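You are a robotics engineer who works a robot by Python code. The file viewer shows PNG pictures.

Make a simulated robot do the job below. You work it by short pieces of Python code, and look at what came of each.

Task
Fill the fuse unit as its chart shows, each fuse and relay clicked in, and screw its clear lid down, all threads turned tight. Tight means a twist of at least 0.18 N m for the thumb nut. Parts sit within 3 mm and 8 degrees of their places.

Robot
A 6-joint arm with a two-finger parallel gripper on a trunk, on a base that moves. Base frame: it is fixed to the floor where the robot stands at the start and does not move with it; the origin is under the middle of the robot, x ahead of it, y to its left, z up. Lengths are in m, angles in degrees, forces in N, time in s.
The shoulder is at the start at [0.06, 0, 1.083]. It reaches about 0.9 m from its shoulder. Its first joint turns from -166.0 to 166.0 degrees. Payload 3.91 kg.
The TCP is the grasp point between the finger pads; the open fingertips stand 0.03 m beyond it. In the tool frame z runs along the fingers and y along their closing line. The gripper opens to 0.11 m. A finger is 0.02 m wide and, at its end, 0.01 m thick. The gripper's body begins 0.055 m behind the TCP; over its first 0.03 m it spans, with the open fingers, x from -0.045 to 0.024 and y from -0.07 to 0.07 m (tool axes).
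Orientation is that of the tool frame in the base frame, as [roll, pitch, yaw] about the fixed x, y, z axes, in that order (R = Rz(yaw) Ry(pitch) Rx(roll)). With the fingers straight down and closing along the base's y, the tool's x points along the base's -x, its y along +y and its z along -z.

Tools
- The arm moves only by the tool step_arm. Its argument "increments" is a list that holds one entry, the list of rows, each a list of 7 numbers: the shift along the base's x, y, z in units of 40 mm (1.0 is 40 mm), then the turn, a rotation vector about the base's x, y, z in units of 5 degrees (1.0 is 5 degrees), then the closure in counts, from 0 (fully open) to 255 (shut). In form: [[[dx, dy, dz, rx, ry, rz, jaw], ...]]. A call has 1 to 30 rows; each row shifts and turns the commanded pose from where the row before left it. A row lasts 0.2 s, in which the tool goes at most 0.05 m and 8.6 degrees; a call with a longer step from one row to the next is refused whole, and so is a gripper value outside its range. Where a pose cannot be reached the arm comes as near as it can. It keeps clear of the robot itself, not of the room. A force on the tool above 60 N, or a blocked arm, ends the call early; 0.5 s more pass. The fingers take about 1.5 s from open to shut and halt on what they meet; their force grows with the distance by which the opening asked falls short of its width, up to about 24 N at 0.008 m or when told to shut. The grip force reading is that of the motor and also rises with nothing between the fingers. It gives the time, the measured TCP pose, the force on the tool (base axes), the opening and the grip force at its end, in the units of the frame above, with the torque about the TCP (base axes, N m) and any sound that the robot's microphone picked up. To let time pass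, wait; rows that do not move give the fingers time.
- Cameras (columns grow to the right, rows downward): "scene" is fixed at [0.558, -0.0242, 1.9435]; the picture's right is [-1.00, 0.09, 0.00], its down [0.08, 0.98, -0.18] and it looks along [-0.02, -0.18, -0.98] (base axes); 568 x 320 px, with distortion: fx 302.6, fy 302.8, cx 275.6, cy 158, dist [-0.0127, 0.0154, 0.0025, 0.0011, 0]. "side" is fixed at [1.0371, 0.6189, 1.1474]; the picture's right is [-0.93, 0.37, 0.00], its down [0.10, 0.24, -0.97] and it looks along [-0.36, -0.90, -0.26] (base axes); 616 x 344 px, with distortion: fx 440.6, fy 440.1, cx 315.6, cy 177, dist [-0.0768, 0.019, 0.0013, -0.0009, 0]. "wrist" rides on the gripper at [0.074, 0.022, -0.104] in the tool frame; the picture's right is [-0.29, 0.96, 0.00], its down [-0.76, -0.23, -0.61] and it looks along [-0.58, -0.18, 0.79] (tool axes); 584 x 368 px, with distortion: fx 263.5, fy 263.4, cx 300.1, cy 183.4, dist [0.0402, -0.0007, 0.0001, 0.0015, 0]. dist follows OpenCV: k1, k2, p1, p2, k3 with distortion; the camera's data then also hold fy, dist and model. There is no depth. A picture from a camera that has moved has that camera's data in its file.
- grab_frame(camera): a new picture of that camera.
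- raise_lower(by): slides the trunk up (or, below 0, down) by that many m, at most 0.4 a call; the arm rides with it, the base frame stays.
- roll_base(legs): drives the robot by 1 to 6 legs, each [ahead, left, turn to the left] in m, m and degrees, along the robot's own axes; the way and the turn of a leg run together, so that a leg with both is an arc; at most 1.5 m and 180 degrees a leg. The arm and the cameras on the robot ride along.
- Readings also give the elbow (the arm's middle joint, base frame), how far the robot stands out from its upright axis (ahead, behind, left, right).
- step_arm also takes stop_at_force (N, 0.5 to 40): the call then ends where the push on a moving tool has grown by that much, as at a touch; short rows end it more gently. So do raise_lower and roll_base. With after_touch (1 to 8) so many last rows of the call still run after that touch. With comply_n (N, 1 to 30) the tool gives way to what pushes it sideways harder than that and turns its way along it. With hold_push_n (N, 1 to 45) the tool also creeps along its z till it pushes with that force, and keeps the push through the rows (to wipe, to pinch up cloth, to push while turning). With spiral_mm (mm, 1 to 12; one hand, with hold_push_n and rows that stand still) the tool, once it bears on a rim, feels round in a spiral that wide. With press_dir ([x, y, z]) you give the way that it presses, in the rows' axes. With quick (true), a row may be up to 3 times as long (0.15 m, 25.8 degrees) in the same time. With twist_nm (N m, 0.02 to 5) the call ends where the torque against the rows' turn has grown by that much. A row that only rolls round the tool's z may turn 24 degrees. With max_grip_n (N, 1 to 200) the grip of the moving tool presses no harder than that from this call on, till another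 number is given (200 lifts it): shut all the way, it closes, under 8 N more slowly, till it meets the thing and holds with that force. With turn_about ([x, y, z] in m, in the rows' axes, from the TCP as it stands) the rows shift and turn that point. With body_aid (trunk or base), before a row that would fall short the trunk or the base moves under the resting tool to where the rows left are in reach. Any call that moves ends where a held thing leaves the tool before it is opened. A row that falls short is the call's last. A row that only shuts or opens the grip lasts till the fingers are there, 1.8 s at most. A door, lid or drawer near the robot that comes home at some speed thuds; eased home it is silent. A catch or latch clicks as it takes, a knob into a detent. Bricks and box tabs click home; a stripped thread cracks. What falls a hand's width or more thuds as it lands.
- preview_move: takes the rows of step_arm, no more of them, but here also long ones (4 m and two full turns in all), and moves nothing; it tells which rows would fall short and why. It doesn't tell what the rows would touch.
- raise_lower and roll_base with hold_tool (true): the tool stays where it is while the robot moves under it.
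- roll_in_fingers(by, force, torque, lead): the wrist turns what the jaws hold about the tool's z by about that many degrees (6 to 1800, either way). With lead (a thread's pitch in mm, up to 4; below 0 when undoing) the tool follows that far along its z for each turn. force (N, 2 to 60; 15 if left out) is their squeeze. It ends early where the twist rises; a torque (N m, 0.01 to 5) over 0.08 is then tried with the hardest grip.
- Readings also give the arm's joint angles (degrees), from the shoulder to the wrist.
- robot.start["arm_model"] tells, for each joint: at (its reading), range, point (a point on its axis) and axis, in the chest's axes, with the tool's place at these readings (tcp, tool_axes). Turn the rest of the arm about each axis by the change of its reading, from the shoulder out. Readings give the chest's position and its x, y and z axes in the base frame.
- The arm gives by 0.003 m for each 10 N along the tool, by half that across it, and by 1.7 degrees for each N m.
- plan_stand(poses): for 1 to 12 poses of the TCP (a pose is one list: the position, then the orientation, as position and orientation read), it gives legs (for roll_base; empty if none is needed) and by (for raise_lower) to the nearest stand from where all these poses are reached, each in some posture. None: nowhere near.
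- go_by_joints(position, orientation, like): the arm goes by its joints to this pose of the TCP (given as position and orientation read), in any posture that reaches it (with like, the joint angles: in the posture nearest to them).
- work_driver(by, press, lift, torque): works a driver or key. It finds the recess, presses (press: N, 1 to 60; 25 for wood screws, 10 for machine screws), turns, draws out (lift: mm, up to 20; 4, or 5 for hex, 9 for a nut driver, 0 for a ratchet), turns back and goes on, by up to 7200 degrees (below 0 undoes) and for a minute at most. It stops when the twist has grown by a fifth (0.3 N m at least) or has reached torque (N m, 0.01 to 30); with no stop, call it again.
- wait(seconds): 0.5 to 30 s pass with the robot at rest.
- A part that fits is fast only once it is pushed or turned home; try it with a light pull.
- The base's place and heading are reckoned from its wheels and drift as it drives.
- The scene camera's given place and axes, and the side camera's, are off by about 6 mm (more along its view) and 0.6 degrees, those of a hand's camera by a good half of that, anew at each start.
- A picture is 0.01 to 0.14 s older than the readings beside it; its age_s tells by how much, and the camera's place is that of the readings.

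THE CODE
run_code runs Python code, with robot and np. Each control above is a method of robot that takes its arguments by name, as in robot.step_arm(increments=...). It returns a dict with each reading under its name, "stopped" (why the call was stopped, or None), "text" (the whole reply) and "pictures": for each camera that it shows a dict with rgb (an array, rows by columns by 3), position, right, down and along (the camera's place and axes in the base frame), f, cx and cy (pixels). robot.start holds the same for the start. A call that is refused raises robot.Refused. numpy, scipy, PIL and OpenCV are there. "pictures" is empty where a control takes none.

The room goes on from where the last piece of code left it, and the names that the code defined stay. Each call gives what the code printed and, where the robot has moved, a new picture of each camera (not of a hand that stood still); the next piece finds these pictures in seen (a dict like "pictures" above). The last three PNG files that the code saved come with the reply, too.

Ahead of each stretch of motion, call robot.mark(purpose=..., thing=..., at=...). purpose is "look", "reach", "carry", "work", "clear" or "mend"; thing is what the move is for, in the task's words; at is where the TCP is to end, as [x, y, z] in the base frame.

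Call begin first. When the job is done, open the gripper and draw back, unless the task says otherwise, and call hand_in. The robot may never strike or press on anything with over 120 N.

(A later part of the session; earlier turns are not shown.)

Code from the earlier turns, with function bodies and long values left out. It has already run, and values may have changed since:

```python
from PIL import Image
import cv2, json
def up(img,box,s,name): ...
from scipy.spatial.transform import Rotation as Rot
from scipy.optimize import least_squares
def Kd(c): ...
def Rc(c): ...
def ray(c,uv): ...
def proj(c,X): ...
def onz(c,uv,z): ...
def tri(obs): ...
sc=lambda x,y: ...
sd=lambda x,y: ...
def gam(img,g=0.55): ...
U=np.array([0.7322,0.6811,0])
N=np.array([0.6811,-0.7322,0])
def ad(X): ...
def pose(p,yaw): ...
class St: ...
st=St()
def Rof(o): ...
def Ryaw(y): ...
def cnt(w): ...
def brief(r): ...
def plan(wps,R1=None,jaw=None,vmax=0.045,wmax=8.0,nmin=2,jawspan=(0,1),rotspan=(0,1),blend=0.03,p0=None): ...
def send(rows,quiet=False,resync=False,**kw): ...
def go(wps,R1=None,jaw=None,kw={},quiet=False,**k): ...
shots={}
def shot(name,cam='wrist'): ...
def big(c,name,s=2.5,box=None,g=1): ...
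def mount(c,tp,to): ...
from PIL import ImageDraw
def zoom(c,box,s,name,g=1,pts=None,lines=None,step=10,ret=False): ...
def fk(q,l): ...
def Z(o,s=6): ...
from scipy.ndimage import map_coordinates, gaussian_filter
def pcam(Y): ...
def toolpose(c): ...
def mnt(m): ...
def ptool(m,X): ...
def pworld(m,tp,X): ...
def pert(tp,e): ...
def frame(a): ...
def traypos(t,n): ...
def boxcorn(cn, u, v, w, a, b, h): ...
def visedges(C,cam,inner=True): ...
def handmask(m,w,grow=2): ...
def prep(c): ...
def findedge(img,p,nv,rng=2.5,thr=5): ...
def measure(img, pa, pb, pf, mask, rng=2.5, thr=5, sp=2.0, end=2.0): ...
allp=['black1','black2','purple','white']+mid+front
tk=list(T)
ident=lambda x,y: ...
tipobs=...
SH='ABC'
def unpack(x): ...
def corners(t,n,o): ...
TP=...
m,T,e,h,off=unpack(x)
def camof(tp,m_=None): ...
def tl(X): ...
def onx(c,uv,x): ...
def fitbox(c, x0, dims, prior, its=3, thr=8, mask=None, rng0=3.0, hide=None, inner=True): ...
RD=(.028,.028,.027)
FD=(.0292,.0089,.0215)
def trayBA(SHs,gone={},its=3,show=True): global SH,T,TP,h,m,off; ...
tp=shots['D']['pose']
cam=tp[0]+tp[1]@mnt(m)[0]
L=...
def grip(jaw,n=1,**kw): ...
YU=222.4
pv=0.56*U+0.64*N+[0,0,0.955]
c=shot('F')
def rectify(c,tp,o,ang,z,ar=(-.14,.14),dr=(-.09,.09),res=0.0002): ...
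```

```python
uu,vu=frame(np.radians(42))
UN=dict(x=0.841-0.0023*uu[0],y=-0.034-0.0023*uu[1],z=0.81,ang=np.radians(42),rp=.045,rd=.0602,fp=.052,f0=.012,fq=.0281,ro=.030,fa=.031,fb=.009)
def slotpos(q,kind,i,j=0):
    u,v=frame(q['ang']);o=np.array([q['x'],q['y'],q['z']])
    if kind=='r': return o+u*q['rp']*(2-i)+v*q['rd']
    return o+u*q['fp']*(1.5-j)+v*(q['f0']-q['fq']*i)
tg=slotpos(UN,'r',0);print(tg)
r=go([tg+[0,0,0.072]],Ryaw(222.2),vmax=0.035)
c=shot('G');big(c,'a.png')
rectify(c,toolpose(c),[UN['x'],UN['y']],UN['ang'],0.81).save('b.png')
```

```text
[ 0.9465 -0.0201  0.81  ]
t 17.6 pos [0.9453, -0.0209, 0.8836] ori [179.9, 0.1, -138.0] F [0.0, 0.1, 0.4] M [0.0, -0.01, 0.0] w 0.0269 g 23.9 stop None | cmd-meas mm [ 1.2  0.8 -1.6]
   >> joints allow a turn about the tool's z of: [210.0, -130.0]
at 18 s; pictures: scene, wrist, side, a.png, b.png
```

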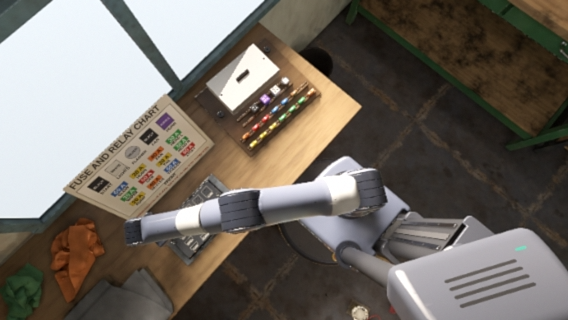

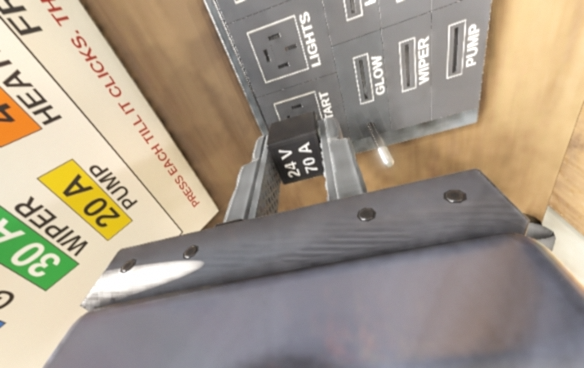

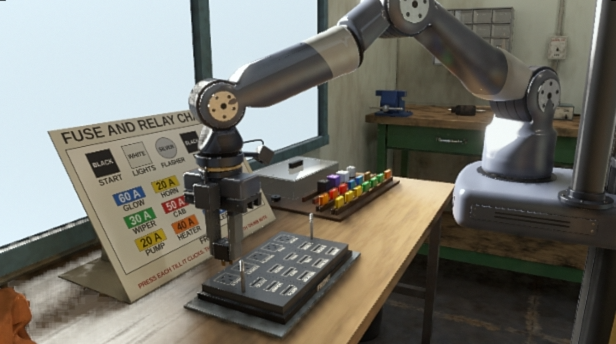

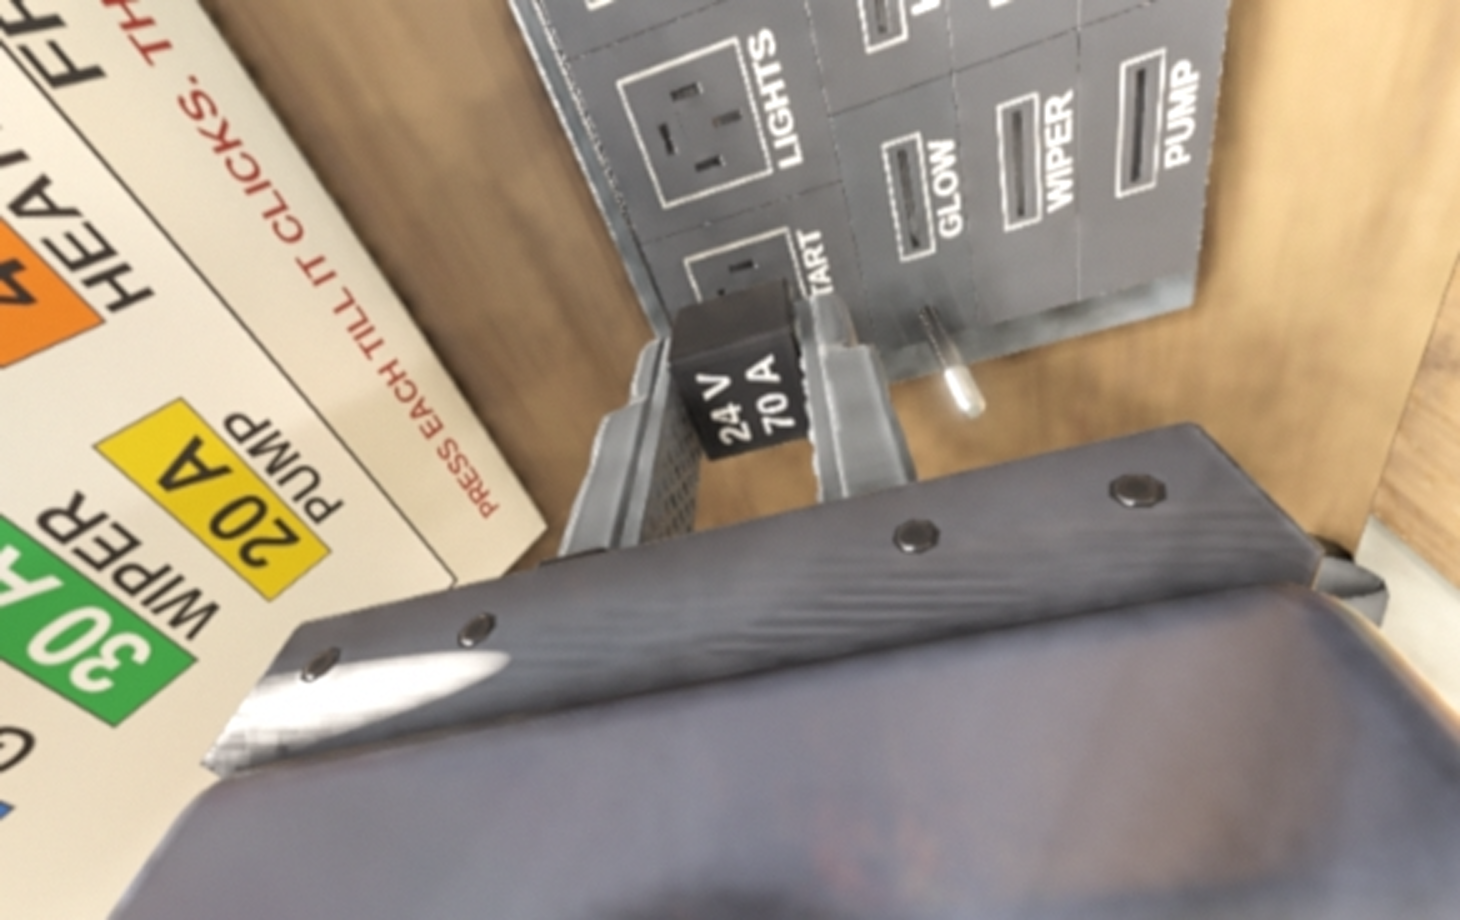

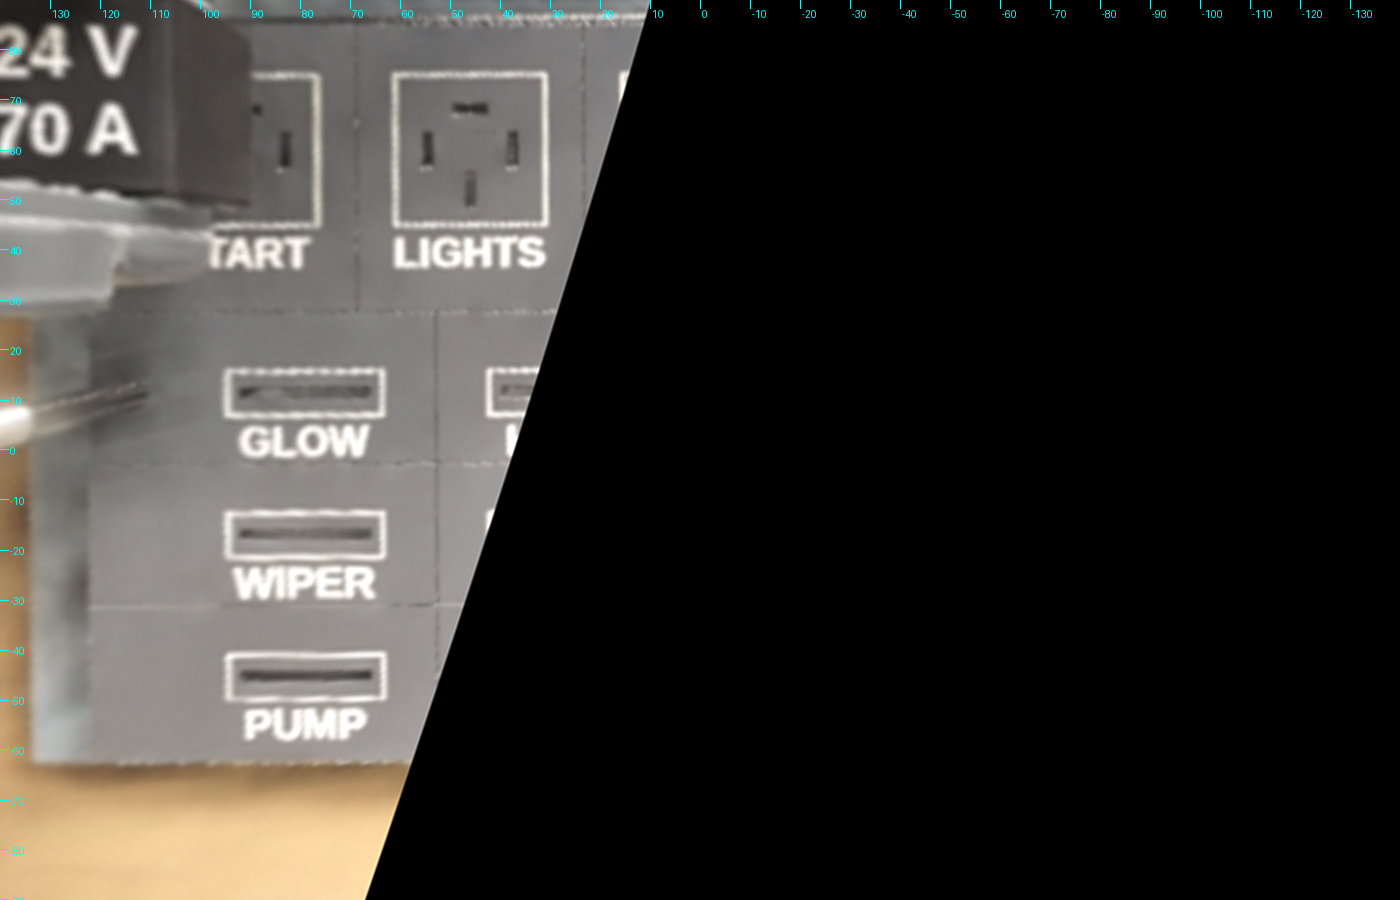

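```python
def findridge(img,p,nv,rng=2.0,thr=12):
    ts=np.arange(-rng-2,rng+2.01,0.25);tv=np.array([-nv[1],nv[0]]);pr=0
    for o in (-1,-.33,.33,1):
        q=p+tv*o+ts[:,None]*nv
        pr=pr+map_coordinates(img,[q[:,1],q[:,0]],order=1,mode='nearest')/4
    g=pr[6:-6]-(pr[:-12]+pr[12:])/2;tt=ts[6:-6];g=gaussian_filter(g,1.2)
    i=np.argmax(g*np.exp(-.5*(tt/(rng*.9))**2))
    while 0<i<len(g)-1 and max(g[i-1],g[i+1])>g[i]: i+=1 if g[i+1]>g[i-1] else -1
    if i<1 or i>len(g)-2 or g[i]<thr: return None
    dd=(g[i-1]-g[i+1])/(2*(g[i-1]-2*g[i]+g[i+1])+1e-9)
    return p+nv*(tt[i]+dd*.25)
SL=[('r',i,0) for i in range(5)]+[('f',i,j) for i in range(3) for j in range(4)]
def outl(q):
    u,v=frame(q['ang']);out=[]
    for k,i,j in SL:
        a,b=(q['ro'],q['ro']) if k=='r' else (q['fa'],q['fb'])
        cn=slotpos(q,k,i,j);out.append([cn+u*a/2*s1+v*b/2*s2 for s1,s2 in ((-1,-1),(1,-1),(1,1),(-1,1))])
    return np.array(out)
filled=set()
def heldmask(c):
    M=handmask(m,c['w'],2)
    if c.get('held'):
        d=RD if c['held']=='r' else FD
        X=np.array([(x*(d[0]/2+.002),y*(d[1]/2+.001),z) for x in(-1,1) for y in(-1,1) for z in (.008,.044)])
        cv2.fillConvexPoly(M,cv2.convexHull(np.round(ptool(m,X)).astype(np.int32)),1)
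    return M
def unitobs(c,tp,q,rng):
    img=prep(c).mean(2);mask=heldmask(c);OL=outl(q);obs=[];u,v=frame(q['ang'])
    pc,Rm=mnt(m)
    infront=lambda X:(((X-tp[0])@tp[1]-pc)@Rm[2]).min()>.04
    for s_ in c.get('filled',()):
        d=(.029,.029,.031) if s_[0]=='r' else (.03,.0095,.022)
        C=boxcorn(slotpos(q,*s_)+[0,0,d[2]],u,v,np.array([0,0,1.]),*d)
        if infront(C):
            pp=pworld(m,tp,C)
            if np.abs(pp).max()<3000:
                M=np.zeros_like(mask);cv2.fillConvexPoly(M,cv2.convexHull(np.round(pp).astype(np.int32)),1);mask|=cv2.dilate(M,np.ones((5,5),np.uint8))
    for n in range(len(SL)):
        if not infront(OL[n]): continue
        for a in range(4):
            b=(a+1)%4;pa,pb=pworld(m,tp,OL[n,[a,b]]);L=np.linalg.norm(pb-pa)
            if L<5 or L>300: continue
            for t in np.linspace(2.2/L,1-2.2/L,max(2,int((L-4)/2))):
                p,p2=pworld(m,tp,[OL[n,a]+(OL[n,b]-OL[n,a])*tt for tt in (t,t+.01)])
                if not(4<p[0]<579 and 4<p[1]<363) or mask[int(round(p[1])),int(round(p[0]))]: continue
                tv=(p2-p)/np.linalg.norm(p2-p);nv=np.array([tv[1],-tv[0]])
                e=findridge(img,p,nv,rng)
                if e is not None: obs.append((n,a,b,t,*e,*nv))
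    return np.array(obs)
def unitres(obs,OL,tp,m_):
    I=obs[:,:3].astype(int);X=OL[I[:,0],I[:,1]]*(1-obs[:,3:4])+OL[I[:,0],I[:,2]]*obs[:,3:4]
    return ((pworld(m_,tp,X)-obs[:,4:6])*obs[:,6:8]).sum(1)
rob=lambda o,s,w:np.sign(o)*np.sqrt(np.log1p((o/s)**2))*w
m_tray=m.copy()
uk=['x','y','z','ang','rp','rd','fp','fq','ro','fa','fb']
def unitBA(ks,its=4,fitm=True,rng0=3):
    global m,UN
    TPs=[toolpose(shots[k]) for k in ks]
    x=np.r_[m,[UN[k] for k in uk],np.zeros(6*len(ks))]
    def un(x): q=dict(UN);q.update(zip(uk,x[6:6+len(uk)]));return x[:6],q,x[6+len(uk):].reshape(-1,6)
    for it in range(its):
        m,q,e=un(x)
        OB=[unitobs(shots[k],pert(TPs[i],e[i]),q,rng0 if it<2 else 1.5) for i,k in enumerate(ks)]
        def res(x):
            m_,q,e=un(x);OL=outl(q)
            o=np.concatenate([unitres(OB[i],OL,pert(TPs[i],e[i]),m_) for i in range(len(ks))])
            tt=np.concatenate([(ptool(m_,(X_[0]*h[0],X_[1]*(w/2+h[1]),.03+h[2]))-ptool(m_tray,(X_[0]*h[0],X_[1]*(w/2+h[1]),.03+h[2])))/.8 for w,X_,p in tipobs])
            sp=np.array([.0005,.0004,.001,.002,.002,.002])*(1 if fitm else .001)
            return np.r_[rob(o,.25,.6),tt,(m_-m_tray)/sp,(e[:,:3]/.0005).ravel(),(e[:,3:]/np.radians(.1)).ravel()]
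        s=least_squares(res,x,x_scale=.001,max_nfev=25);x=s.x
    sdv=np.sqrt(np.diag(np.linalg.inv(s.jac.T@s.jac)))
    m,UN,e=un(x)
    for i,k in enumerate(ks): shots[k]['pose']=pert(TPs[i],e[i])
    print([(len(o),round(float(np.median(np.abs(unitres(o,outl(UN),shots[k]['pose'],m)))),2)) for o,k in zip(OB,ks)],m[:3]*1e3,np.degrees(m[3:]))
    print({k:(round(float(UN[k]),4),round(float(q),4)) for k,q in zip(uk,sdv[6:])},np.degrees(UN['ang']));print(e*1e3)
shots['F']['held']=shots['G']['held']='r'
unitBA('FG')
for k,nm in zip('FG',('a.png','b.png')):
    zoom(shots[k],(220,0,490,200),5,nm,lines=[pworld(m,shots[k]['pose'],o[[0,1,2,3,0]]) for o in outl(UN)[[0,1,3,4,5,6,7,8,9,10,11,12,13,14,15,16] if k=='F' else [0,1,5,6,9,10,13]]])
for k in 'EFG':
    x,sdv,L,ob=fitbox(shots[k],[0,0,.0115,0,0,0],(.0277,.0277,.026),np.array([.003,.003,.0003,.002,.01,.01]),thr=4)
    print(k,x*1e3,sdv*1e3)
zoom(shots['G'],(240,80,380,220),7,'c.png',g=.7,lines=L,pts=ob)
```

```text
[(391, 0.08), (306, 0.06)] [-1.9969  0.7123 -6.349 ] [-0.2438  0.048   0.0051]
{'x': (0.8393, 0.0005), 'y': (-0.0354, 0.0005), 'z': (0.8116, 0.0013), 'ang': (0.7369, 0.002), 'rp': (0.045, 0.0002), 'rd': (0.06, 0.0003), 'fp': (0.052, 0.0003), 'fq': (0.028, 0.0002), 'ro': (0.0296, 0.0002), 'fa': (0.0306, 0.0002), 'fb': (0.0086, 0.0001)} 42.21970581259759
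[[ 0.3668  0.1696  0.6666  0.8101 -0.7116  0.7737]
 [-0.366  -0.1707 -0.6665  0.1804  0.214  -0.8683]]
E [-0.1003 -0.3081 11.5938  0.1562 -7.4607 -5.5306] [0.1399 0.2102 0.2467 1.9913 4.0326 6.1057]
F [-0.2757 -0.2218 11.7551  0.1484 -8.9942 -3.4324] [0.1406 0.191  0.251  1.9916 3.9604 6.1446]
G [-0.3299 -0.2749 11.7849  0.1678 -4.7197 -6.2686] [0.1469 0.1922 0.2462 1.9915 4.8555 6.6296]
at 18 s; pictures: a.png, b.png, c.png
```

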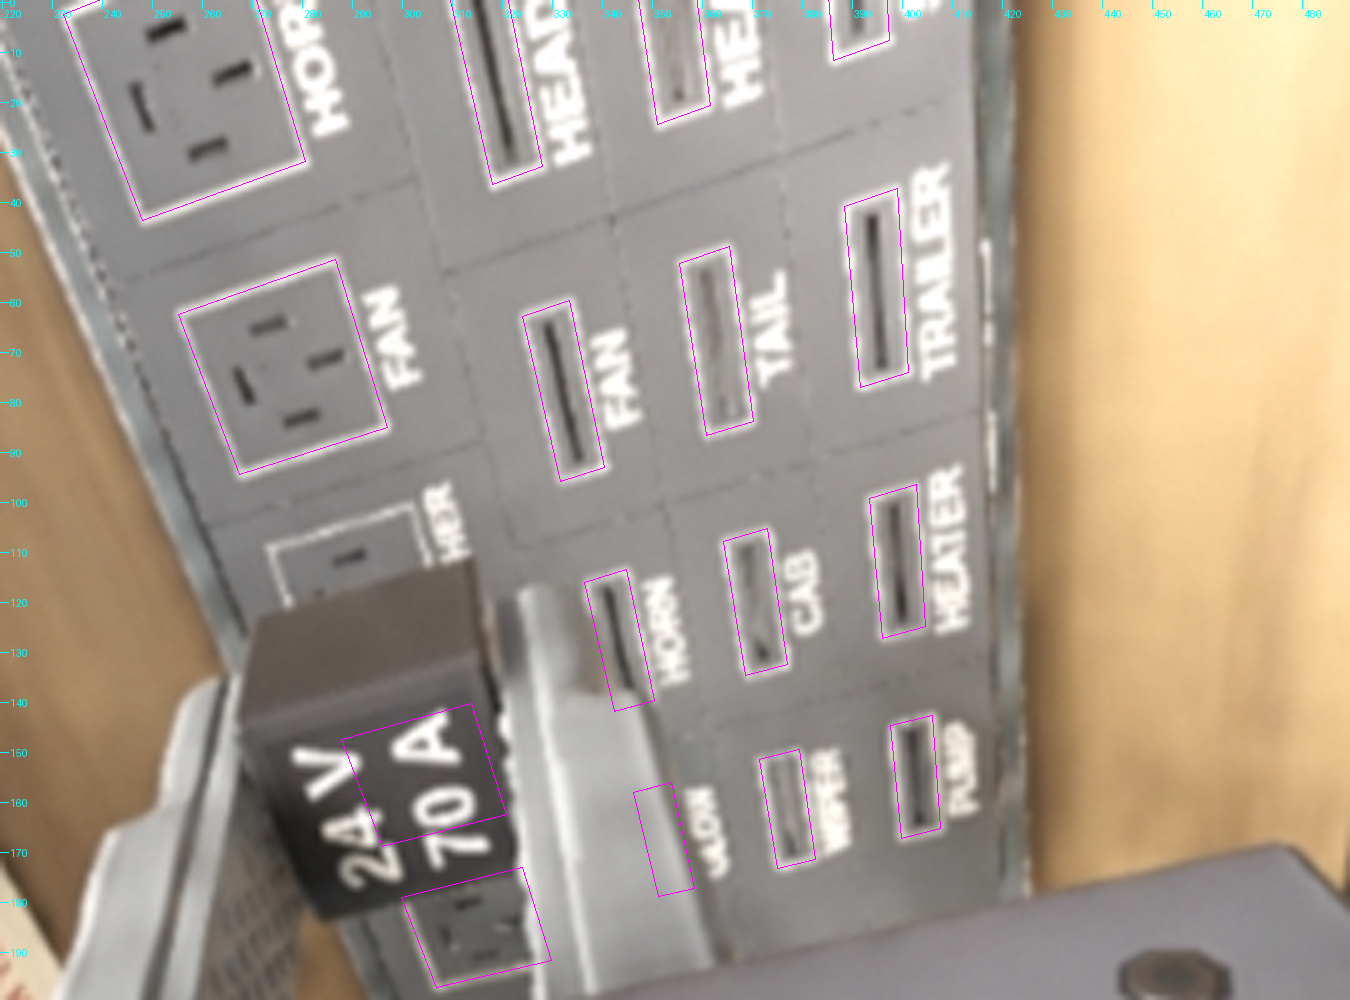

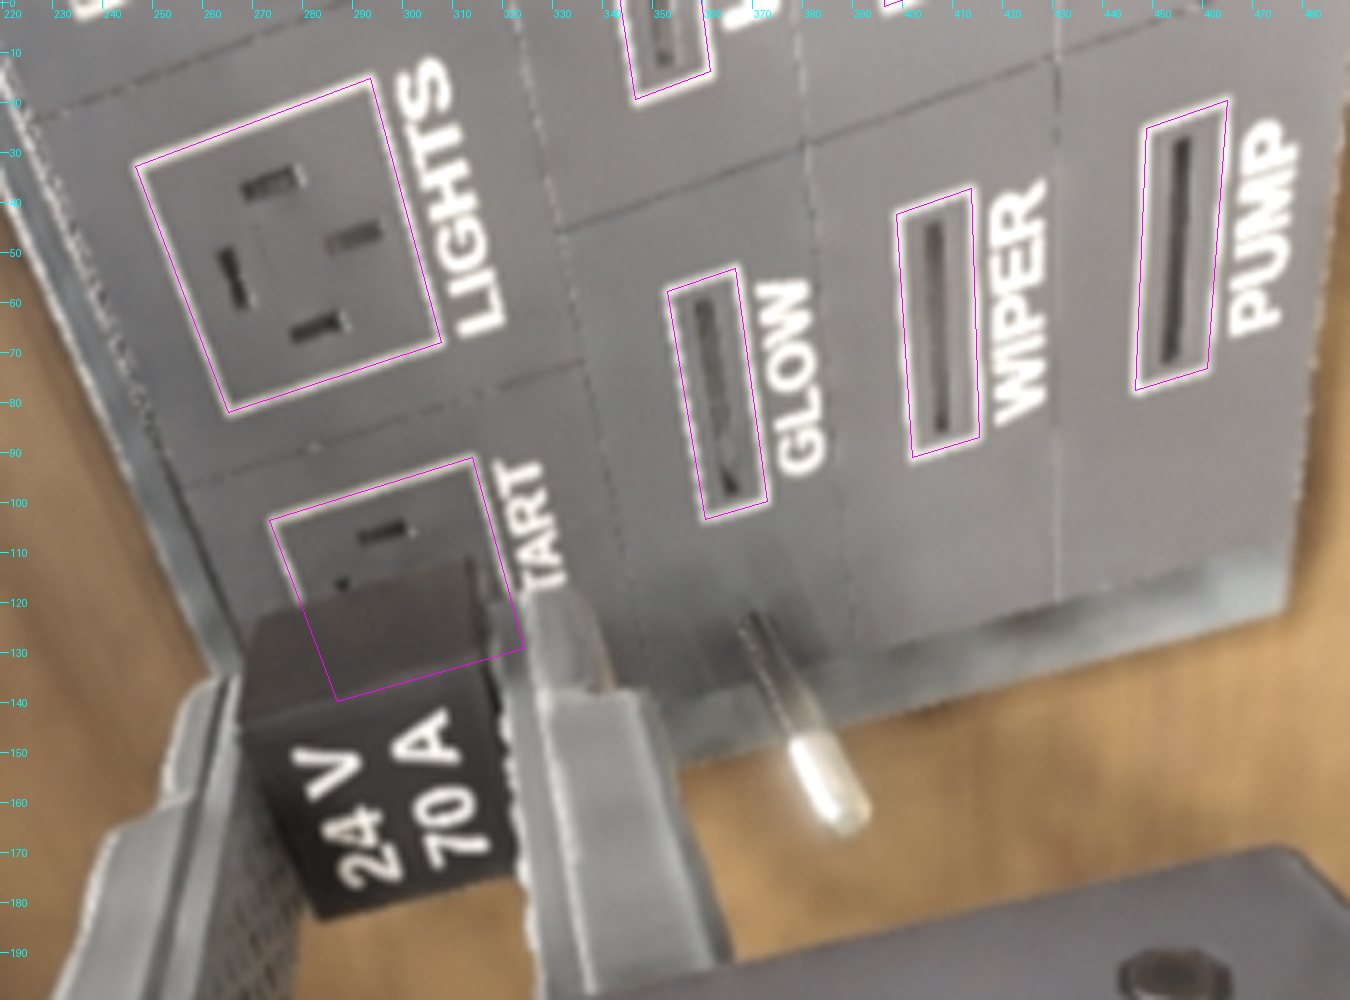

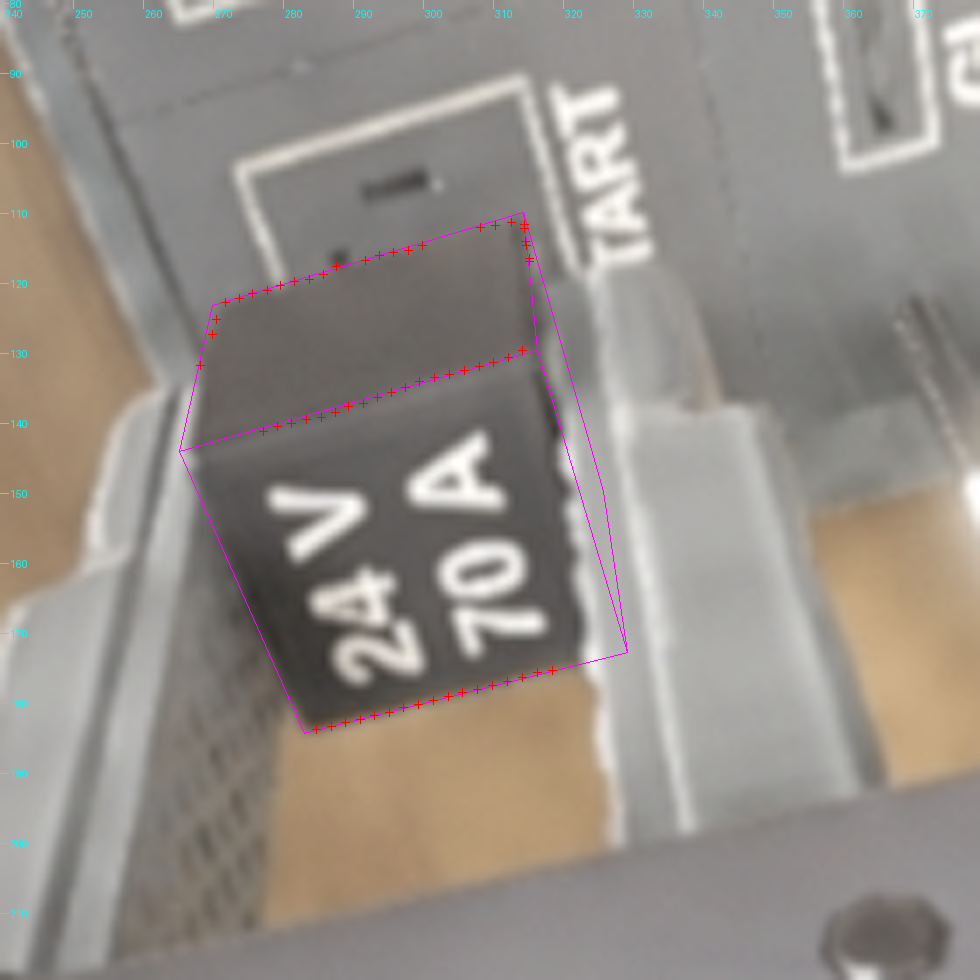

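```python
UN.update(rp=.045,fp=.052,fq=.028,rd=.060)
def locate(c,rng0=3):
    tp0=toolpose(c);e=np.zeros(6);OL=outl(UN)
    for it in range(3):
        obs=unitobs(c,pert(tp0,e),UN,rng0 if it<2 else 1.5)
        if len(obs)<10: print('FEW OBS');c['pose']=tp0;return tp0
        s=least_squares(lambda e:np.r_[rob(unitres(obs,OL,pert(tp0,e),m),.25,.8),e[:3]/.0008,e[3:]/np.radians([.1,.1,.2])],e,x_scale=.001);e=s.x
    c['pose']=pert(tp0,e)
    print('  locate n',len(obs),'res',round(float(np.median(np.abs(unitres(obs,OL,c['pose'],m)))),2),'e',np.round(e*1e3,2))
    return c['pose']
def RU(): return Ryaw(180+np.degrees(UN['ang']))
def errs(tp,slot,tip):
    # tip: point in the tool frame; gives its offset from the slot (along, depth, up) and the tool's turn error
    u,v=frame(UN['ang']);d=tp[0]+tp[1]@tip-slot
    rv=(RU()*Rot.from_matrix(tp[1]).inv()).as_rotvec(degrees=True)
    return d,np.array([d@u,d@v,d[2]]),rv
tip=np.array([-0.0004,-0.0002,0.049]);slot=slotpos(UN,'r',0)
d,loc,rv=errs(shots['G']['pose'],slot,tip);print(loc*1e3,rv)
goal=slot-RU().apply(tip)+[0,0,.003]
r=go([st.p+goal-shots['G']['pose'][0]],Rot.from_rotvec(rv,degrees=True)*st.R,vmax=.012)
c=shot('H');c['held']='r';tp=locate(c)
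d,loc,rv=errs(tp,slot,tip);print(loc*1e3,rv)
zoom(c,(220,0,490,200),5,'a.png')
zoom(robot.grab_frame(camera='side')['pictures']['side'],(195,235,275,305),12,'b.png',g=.7)
```

```text
[-1.5418  0.0907 22.6668] [-0.0837  0.0176  0.2021]
t 18.5 pos [0.9466, -0.0201, 0.862] ori [179.9, 0.1, -138.0] F [0.0, 0.5, -0.4] M [0.0, -0.01, 0.02] w 0.0269 g 24.0 stop None | cmd-meas mm [1.  1.2 0.3]
   >> joints allow a turn about the tool's z of: [210.0, -130.0]
  locate n 332 res 0.05 e [ 0.02  0.09 -0.06 -0.3  -0.61 -0.78]
[-0.1437  0.501   1.8357] [-0.0614  0.0803  0.2121]
at 18 s; pictures: scene, wrist, side, a.png, b.png
```

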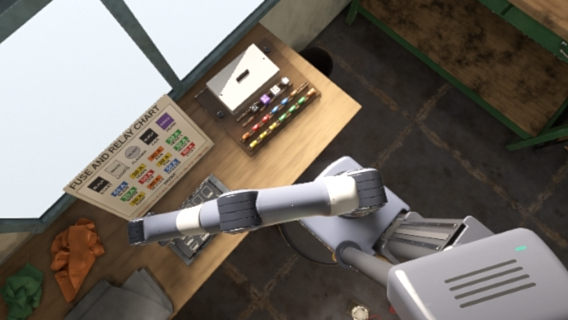

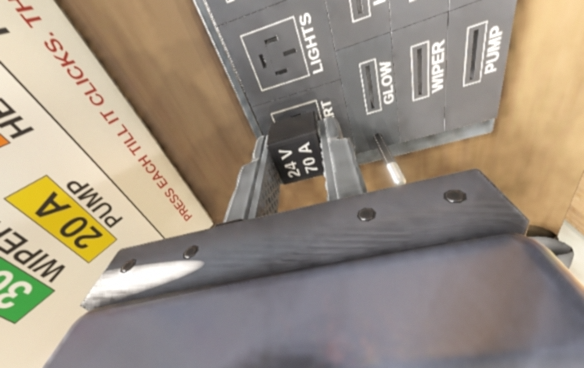

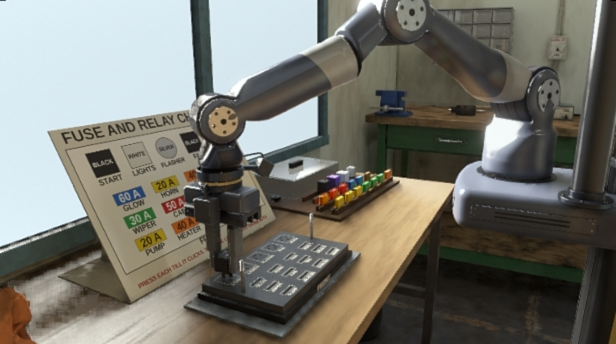

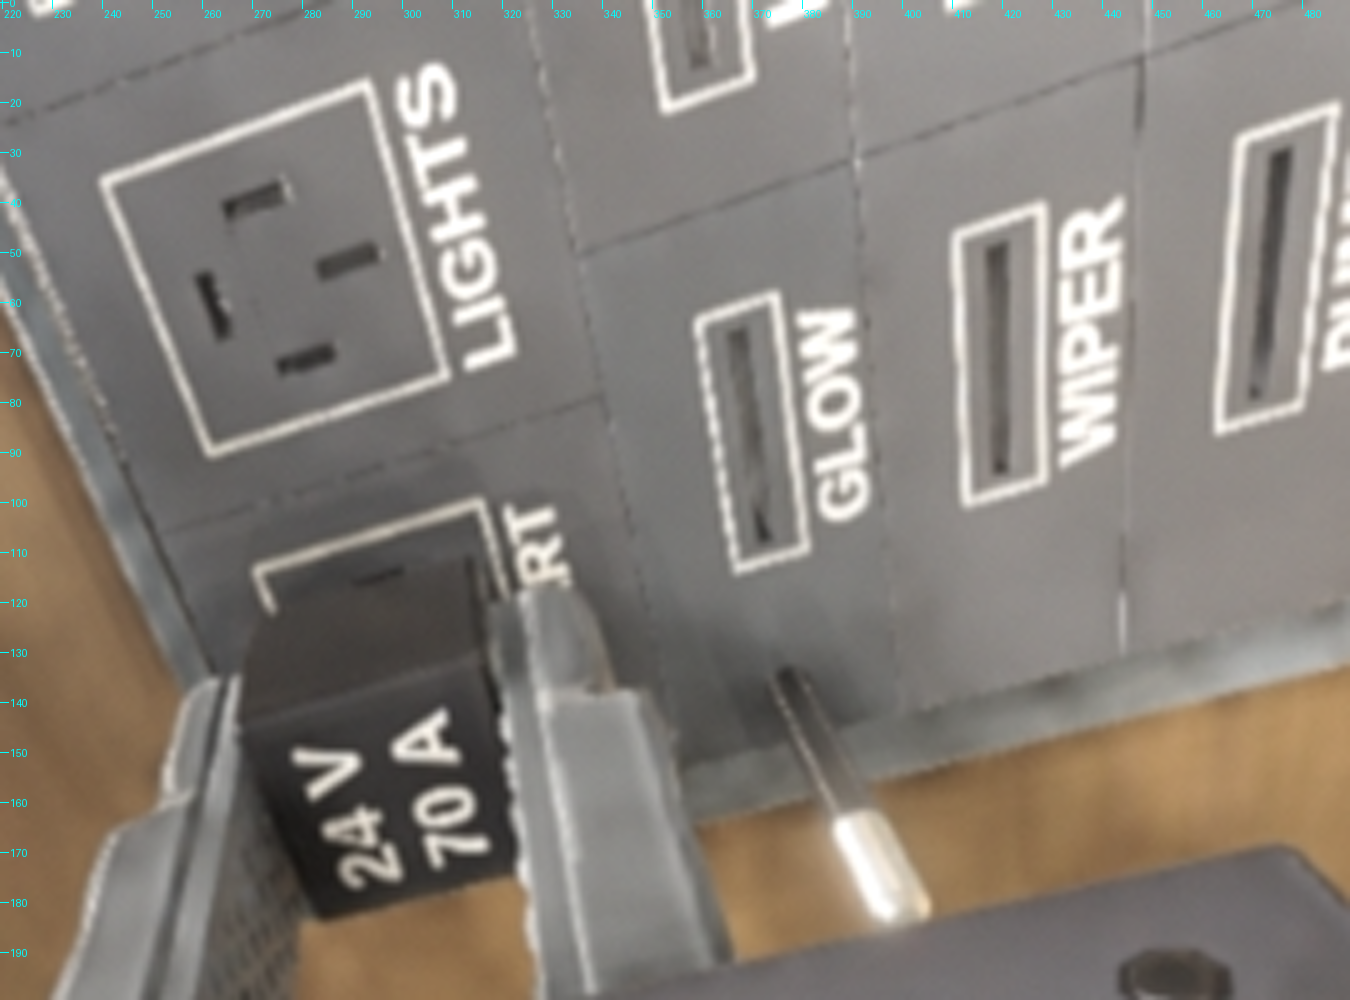

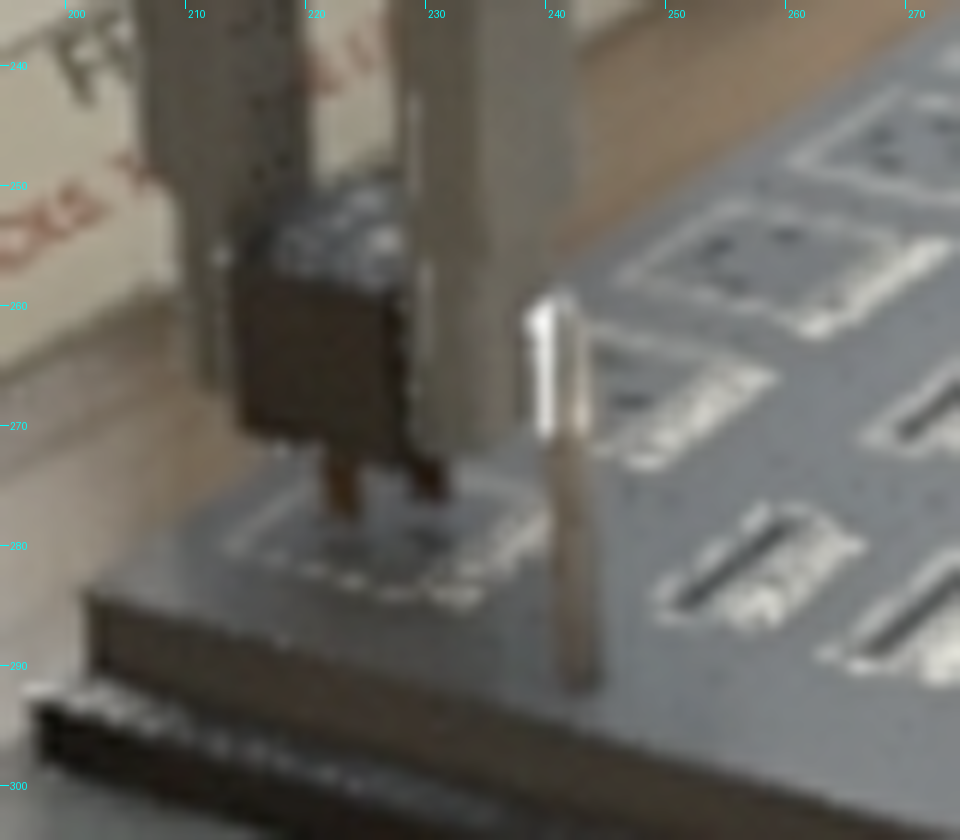

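```python
robot.mark(purpose='work',thing='black relay',at=(slot+[0,0,.0377]).tolist())
rows=[[-d[0]/.04,-d[1]/.04,-.0007/.04,0,0,0.1/5,255]]+[[0,0,-.0015/.04,0,0,0,255]]*9
p_before=st.p.copy()
r=send([[float(v) for v in q] for q in rows],stop_at_force=7)
c=shot('I');c['held']='r';tp=locate(c)
d,loc,rv=errs(tp,slot,tip);print(loc*1e3,rv)
x,sdv,L,ob=fitbox(c,[0,0,.0115,0,0,0],(.0277,.0277,.026),np.array([.003,.003,.002,.002,.01,.01]),thr=4);print(x*1e3)
zoom(c,(240,70,380,210),6,'a.png',g=.7)
zoom(robot.grab_frame(camera='side')['pictures']['side'],(195,235,275,305),12,'b.png',g=.7)
```

```text
t 21.1 pos [0.9466, -0.0196, 0.8528] ori [179.8, 0.1, -138.0] F [1.0, 2.9, 0.3] M [0.06, -0.02, 0.04] w 0.0269 g 23.8 stop stopped in row 10: the force on the tool changed by as much as was asked; the commanded pose now lies on the row's line, as far along as the tool got | cmd-meas mm [ 0.7  1.2 -4.7]
   >> joints allow a turn about the tool's z of: [210.0, -130.0]
   >> stopped in row 10: the force on the tool changed by as much as was asked; the commanded pose now lies on the row's line, as far along as the tool got
  locate n 326 res 0.05 e [ 0.54 -0.17  0.26 -0.1  -1.29 -0.32]
[ 1.1976  0.271  -7.8006] [-0.1531  0.079   0.2124]
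[-0.7519  0.6419 12.3992  0.1513 -1.2173 -4.5811]
at 21 s; pictures: scene, wrist, side, a.png, b.png
```

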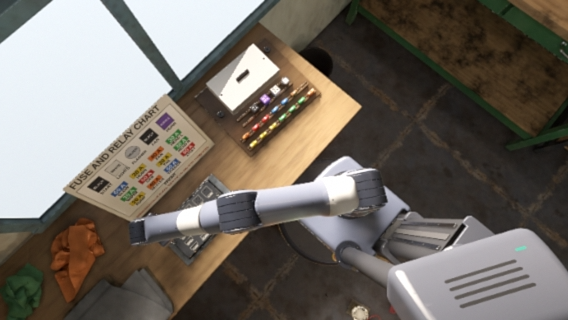

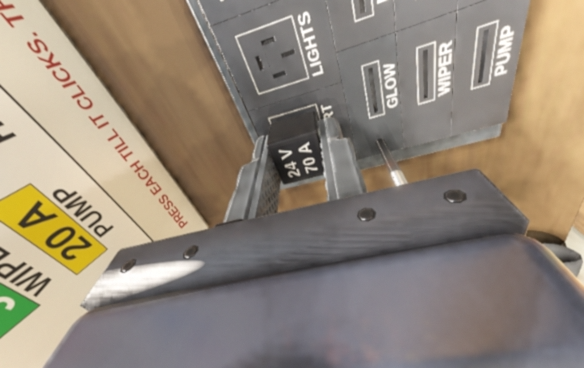

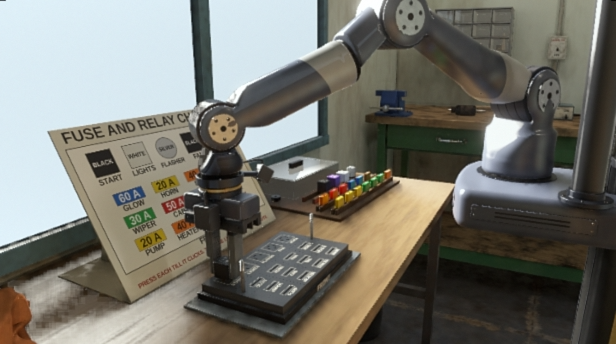

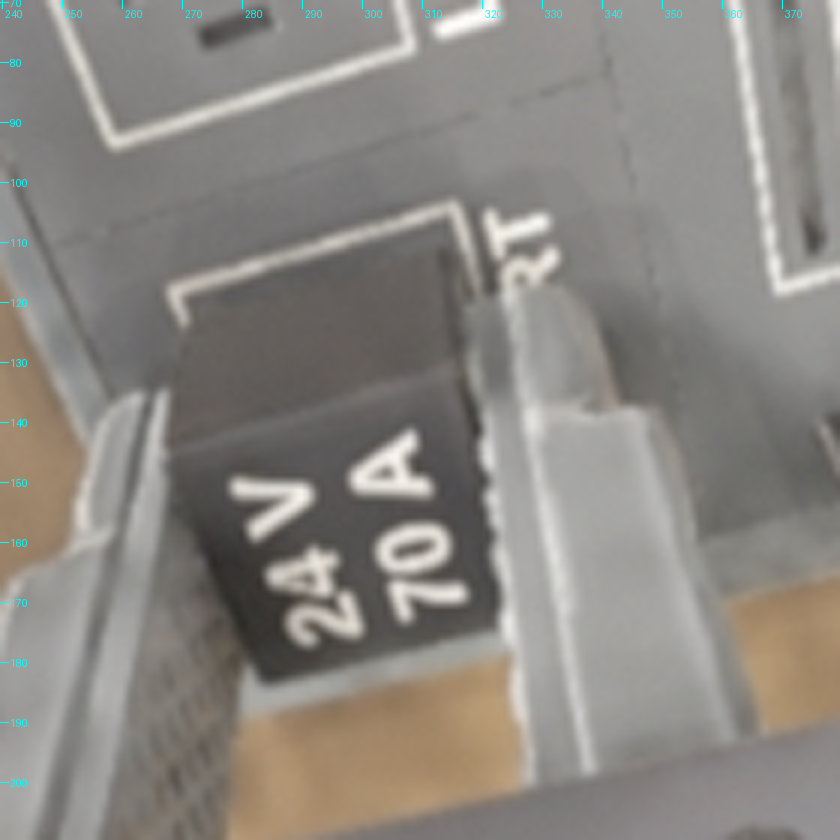

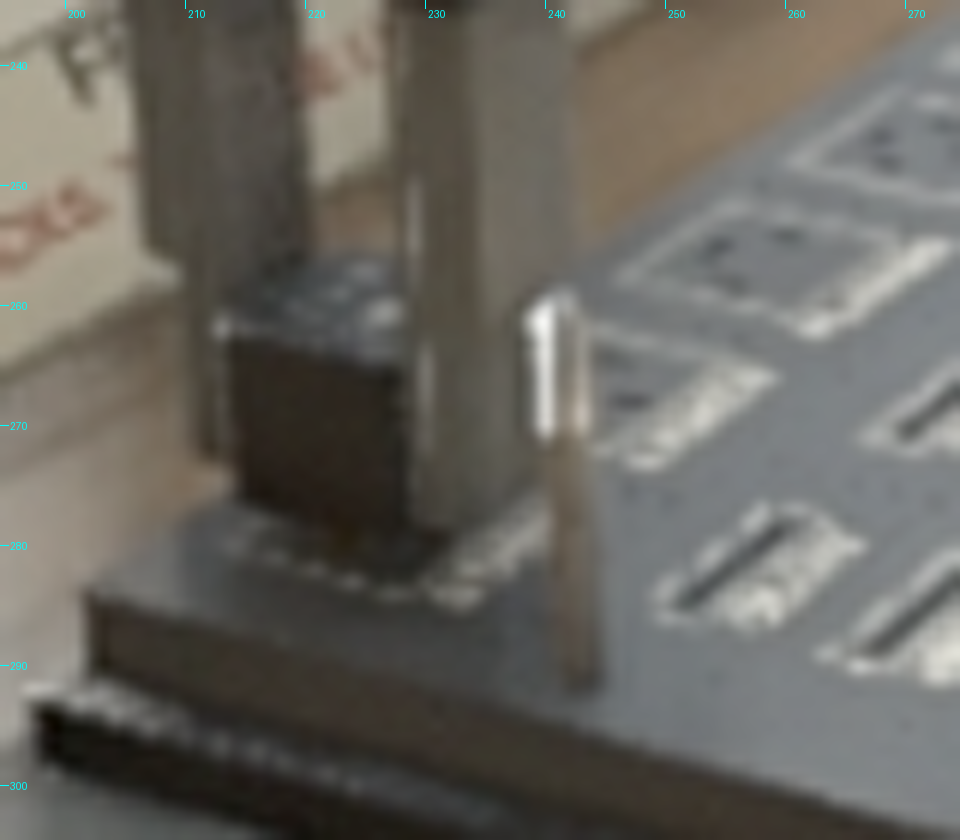

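```python
r=send([[0,0,-.002/.04,0,0,0,255]]*6+[[0,0,0,0,0,0,255]]*2,stop_at_force=30)
c=shot('J');c['held']='r';tp=locate(c)
d,loc,rv=errs(tp,slot,tip);print(loc*1e3,rv)
x,sdv,L,ob=fitbox(c,[0,0,.0115,0,0,0],(.0277,.0277,.026),np.array([.003,.003,.002,.002,.01,.01]),thr=4);print(x*1e3)
zoom(c,(240,70,380,210),6,'a.png',g=.7)
zoom(robot.grab_frame(camera='side')['pictures']['side'],(195,235,275,305),12,'b.png',g=.7)
```

```text
t 22.9 pos [0.9468, -0.0195, 0.8472] ori [179.8, 0.1, -138.0] F [-2.3, 2.0, 11.6] M [0.06, 0.18, 0.0] w 0.0269 g 23.7 stop None | cmd-meas mm [-0.2 -0.1 -6.4]
   >> mean force: [-2.46, 1.93, 11.41]
   >> joints allow a turn about the tool's z of: [210.0, -130.0]
   >> heard: snap
  locate n 334 res 0.04 e [ 0.66 -0.31  0.21 -0.29 -1.38 -1.63]
[  1.2237   0.3127 -13.2031] [-0.1658  0.0553  0.2177]
[ 0.2421  0.606  10.8121  0.2184 12.521  -5.7649]
at 23 s; pictures: scene, wrist, side, a.png, b.png
```

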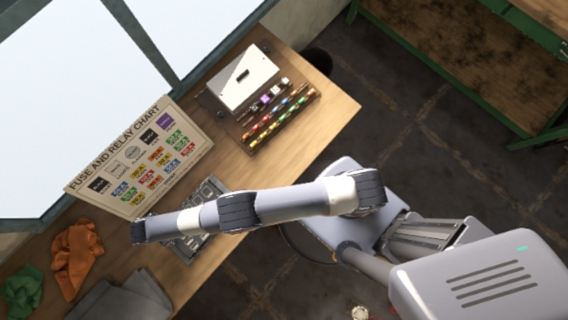

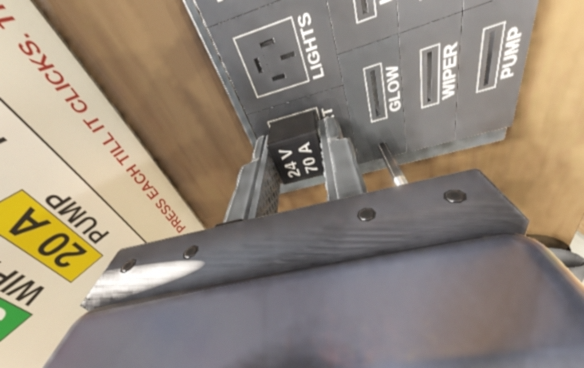

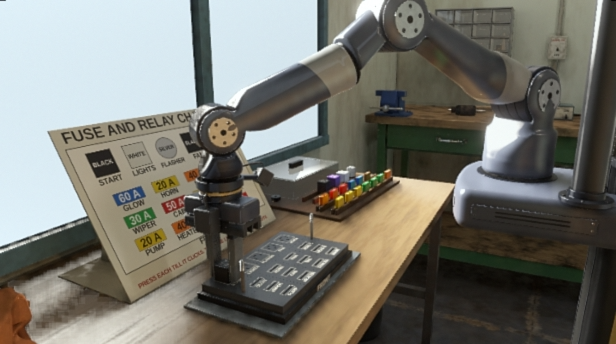

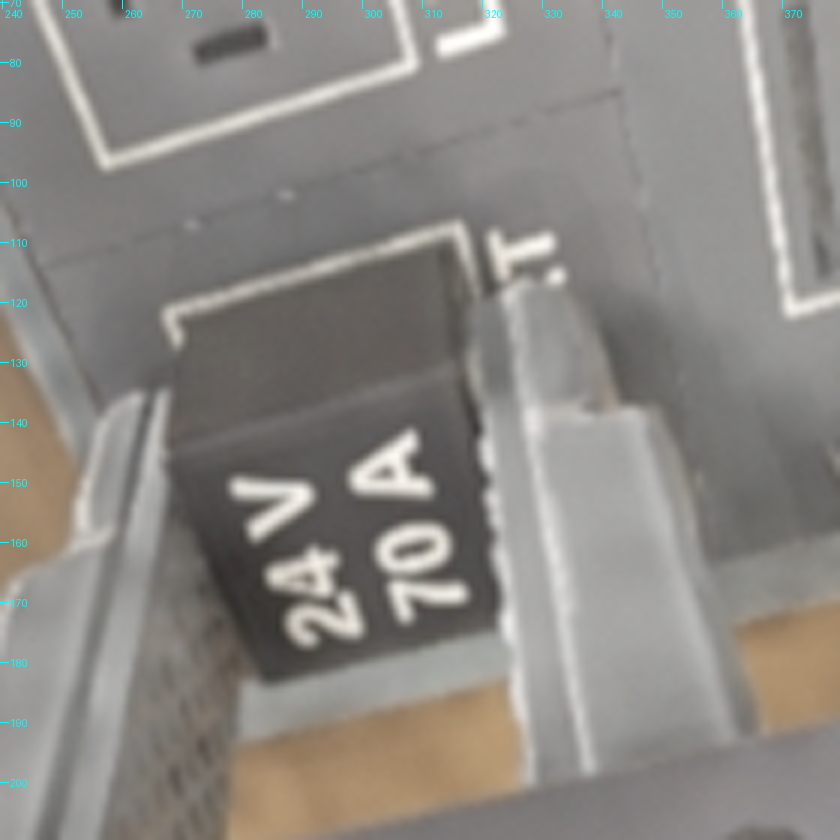

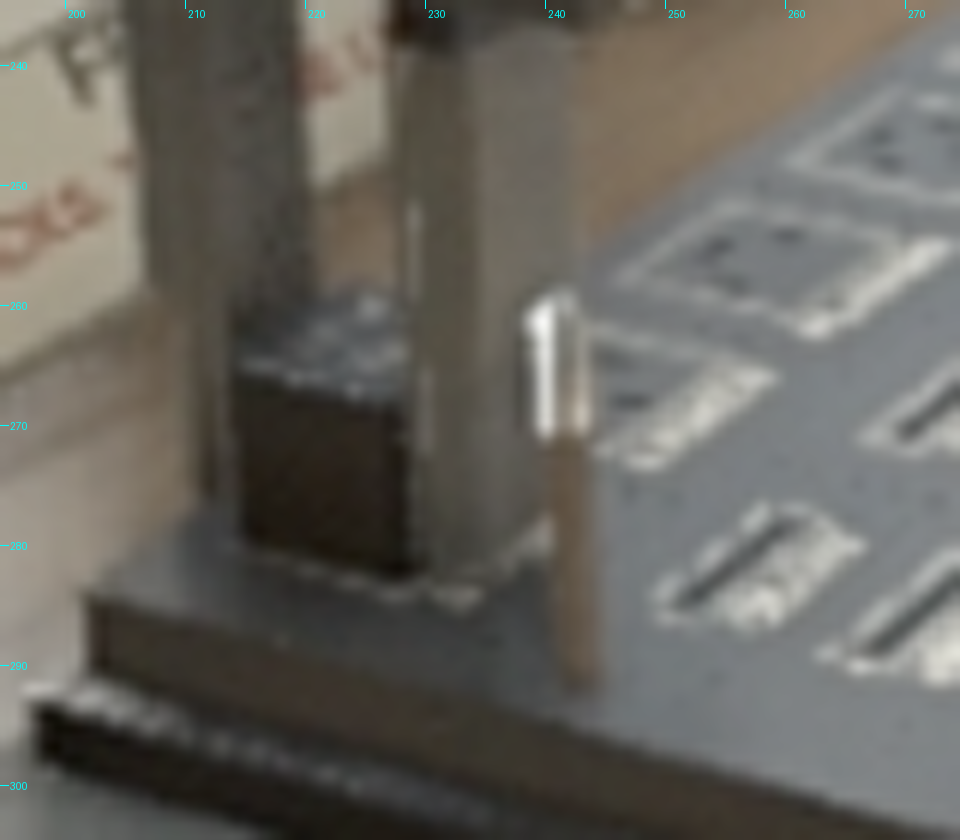

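```python
r=send([[0,0,.004/.04,0,0,0,255]]*2+[[0,0,0,0,0,0,255]]*2)
c=shot('K');c['held']='r';tp=locate(c)
d,loc,rv=errs(tp,slot,tip);print(loc*1e3,rv)
```

```text
t 23.8 pos [0.9468, -0.0195, 0.8472] ori [179.8, 0.1, -138.0] F [1.6, 2.7, -5.1] M [0.06, -0.06, -0.03] w 0.0269 g 24.1 stop None | cmd-meas mm [-0.2 -0.1  1.6]
   >> mean force: [0.93, 2.06, -1.93]
   >> joints allow a turn about the tool's z of: [210.0, -130.0]
  locate n 334 res 0.04 e [ 0.65 -0.32  0.21 -0.21 -1.35 -1.61]
[  1.2241   0.3033 -13.2051] [-0.1743  0.0544  0.2147]
at 24 s; pictures: scene, wrist, side
```

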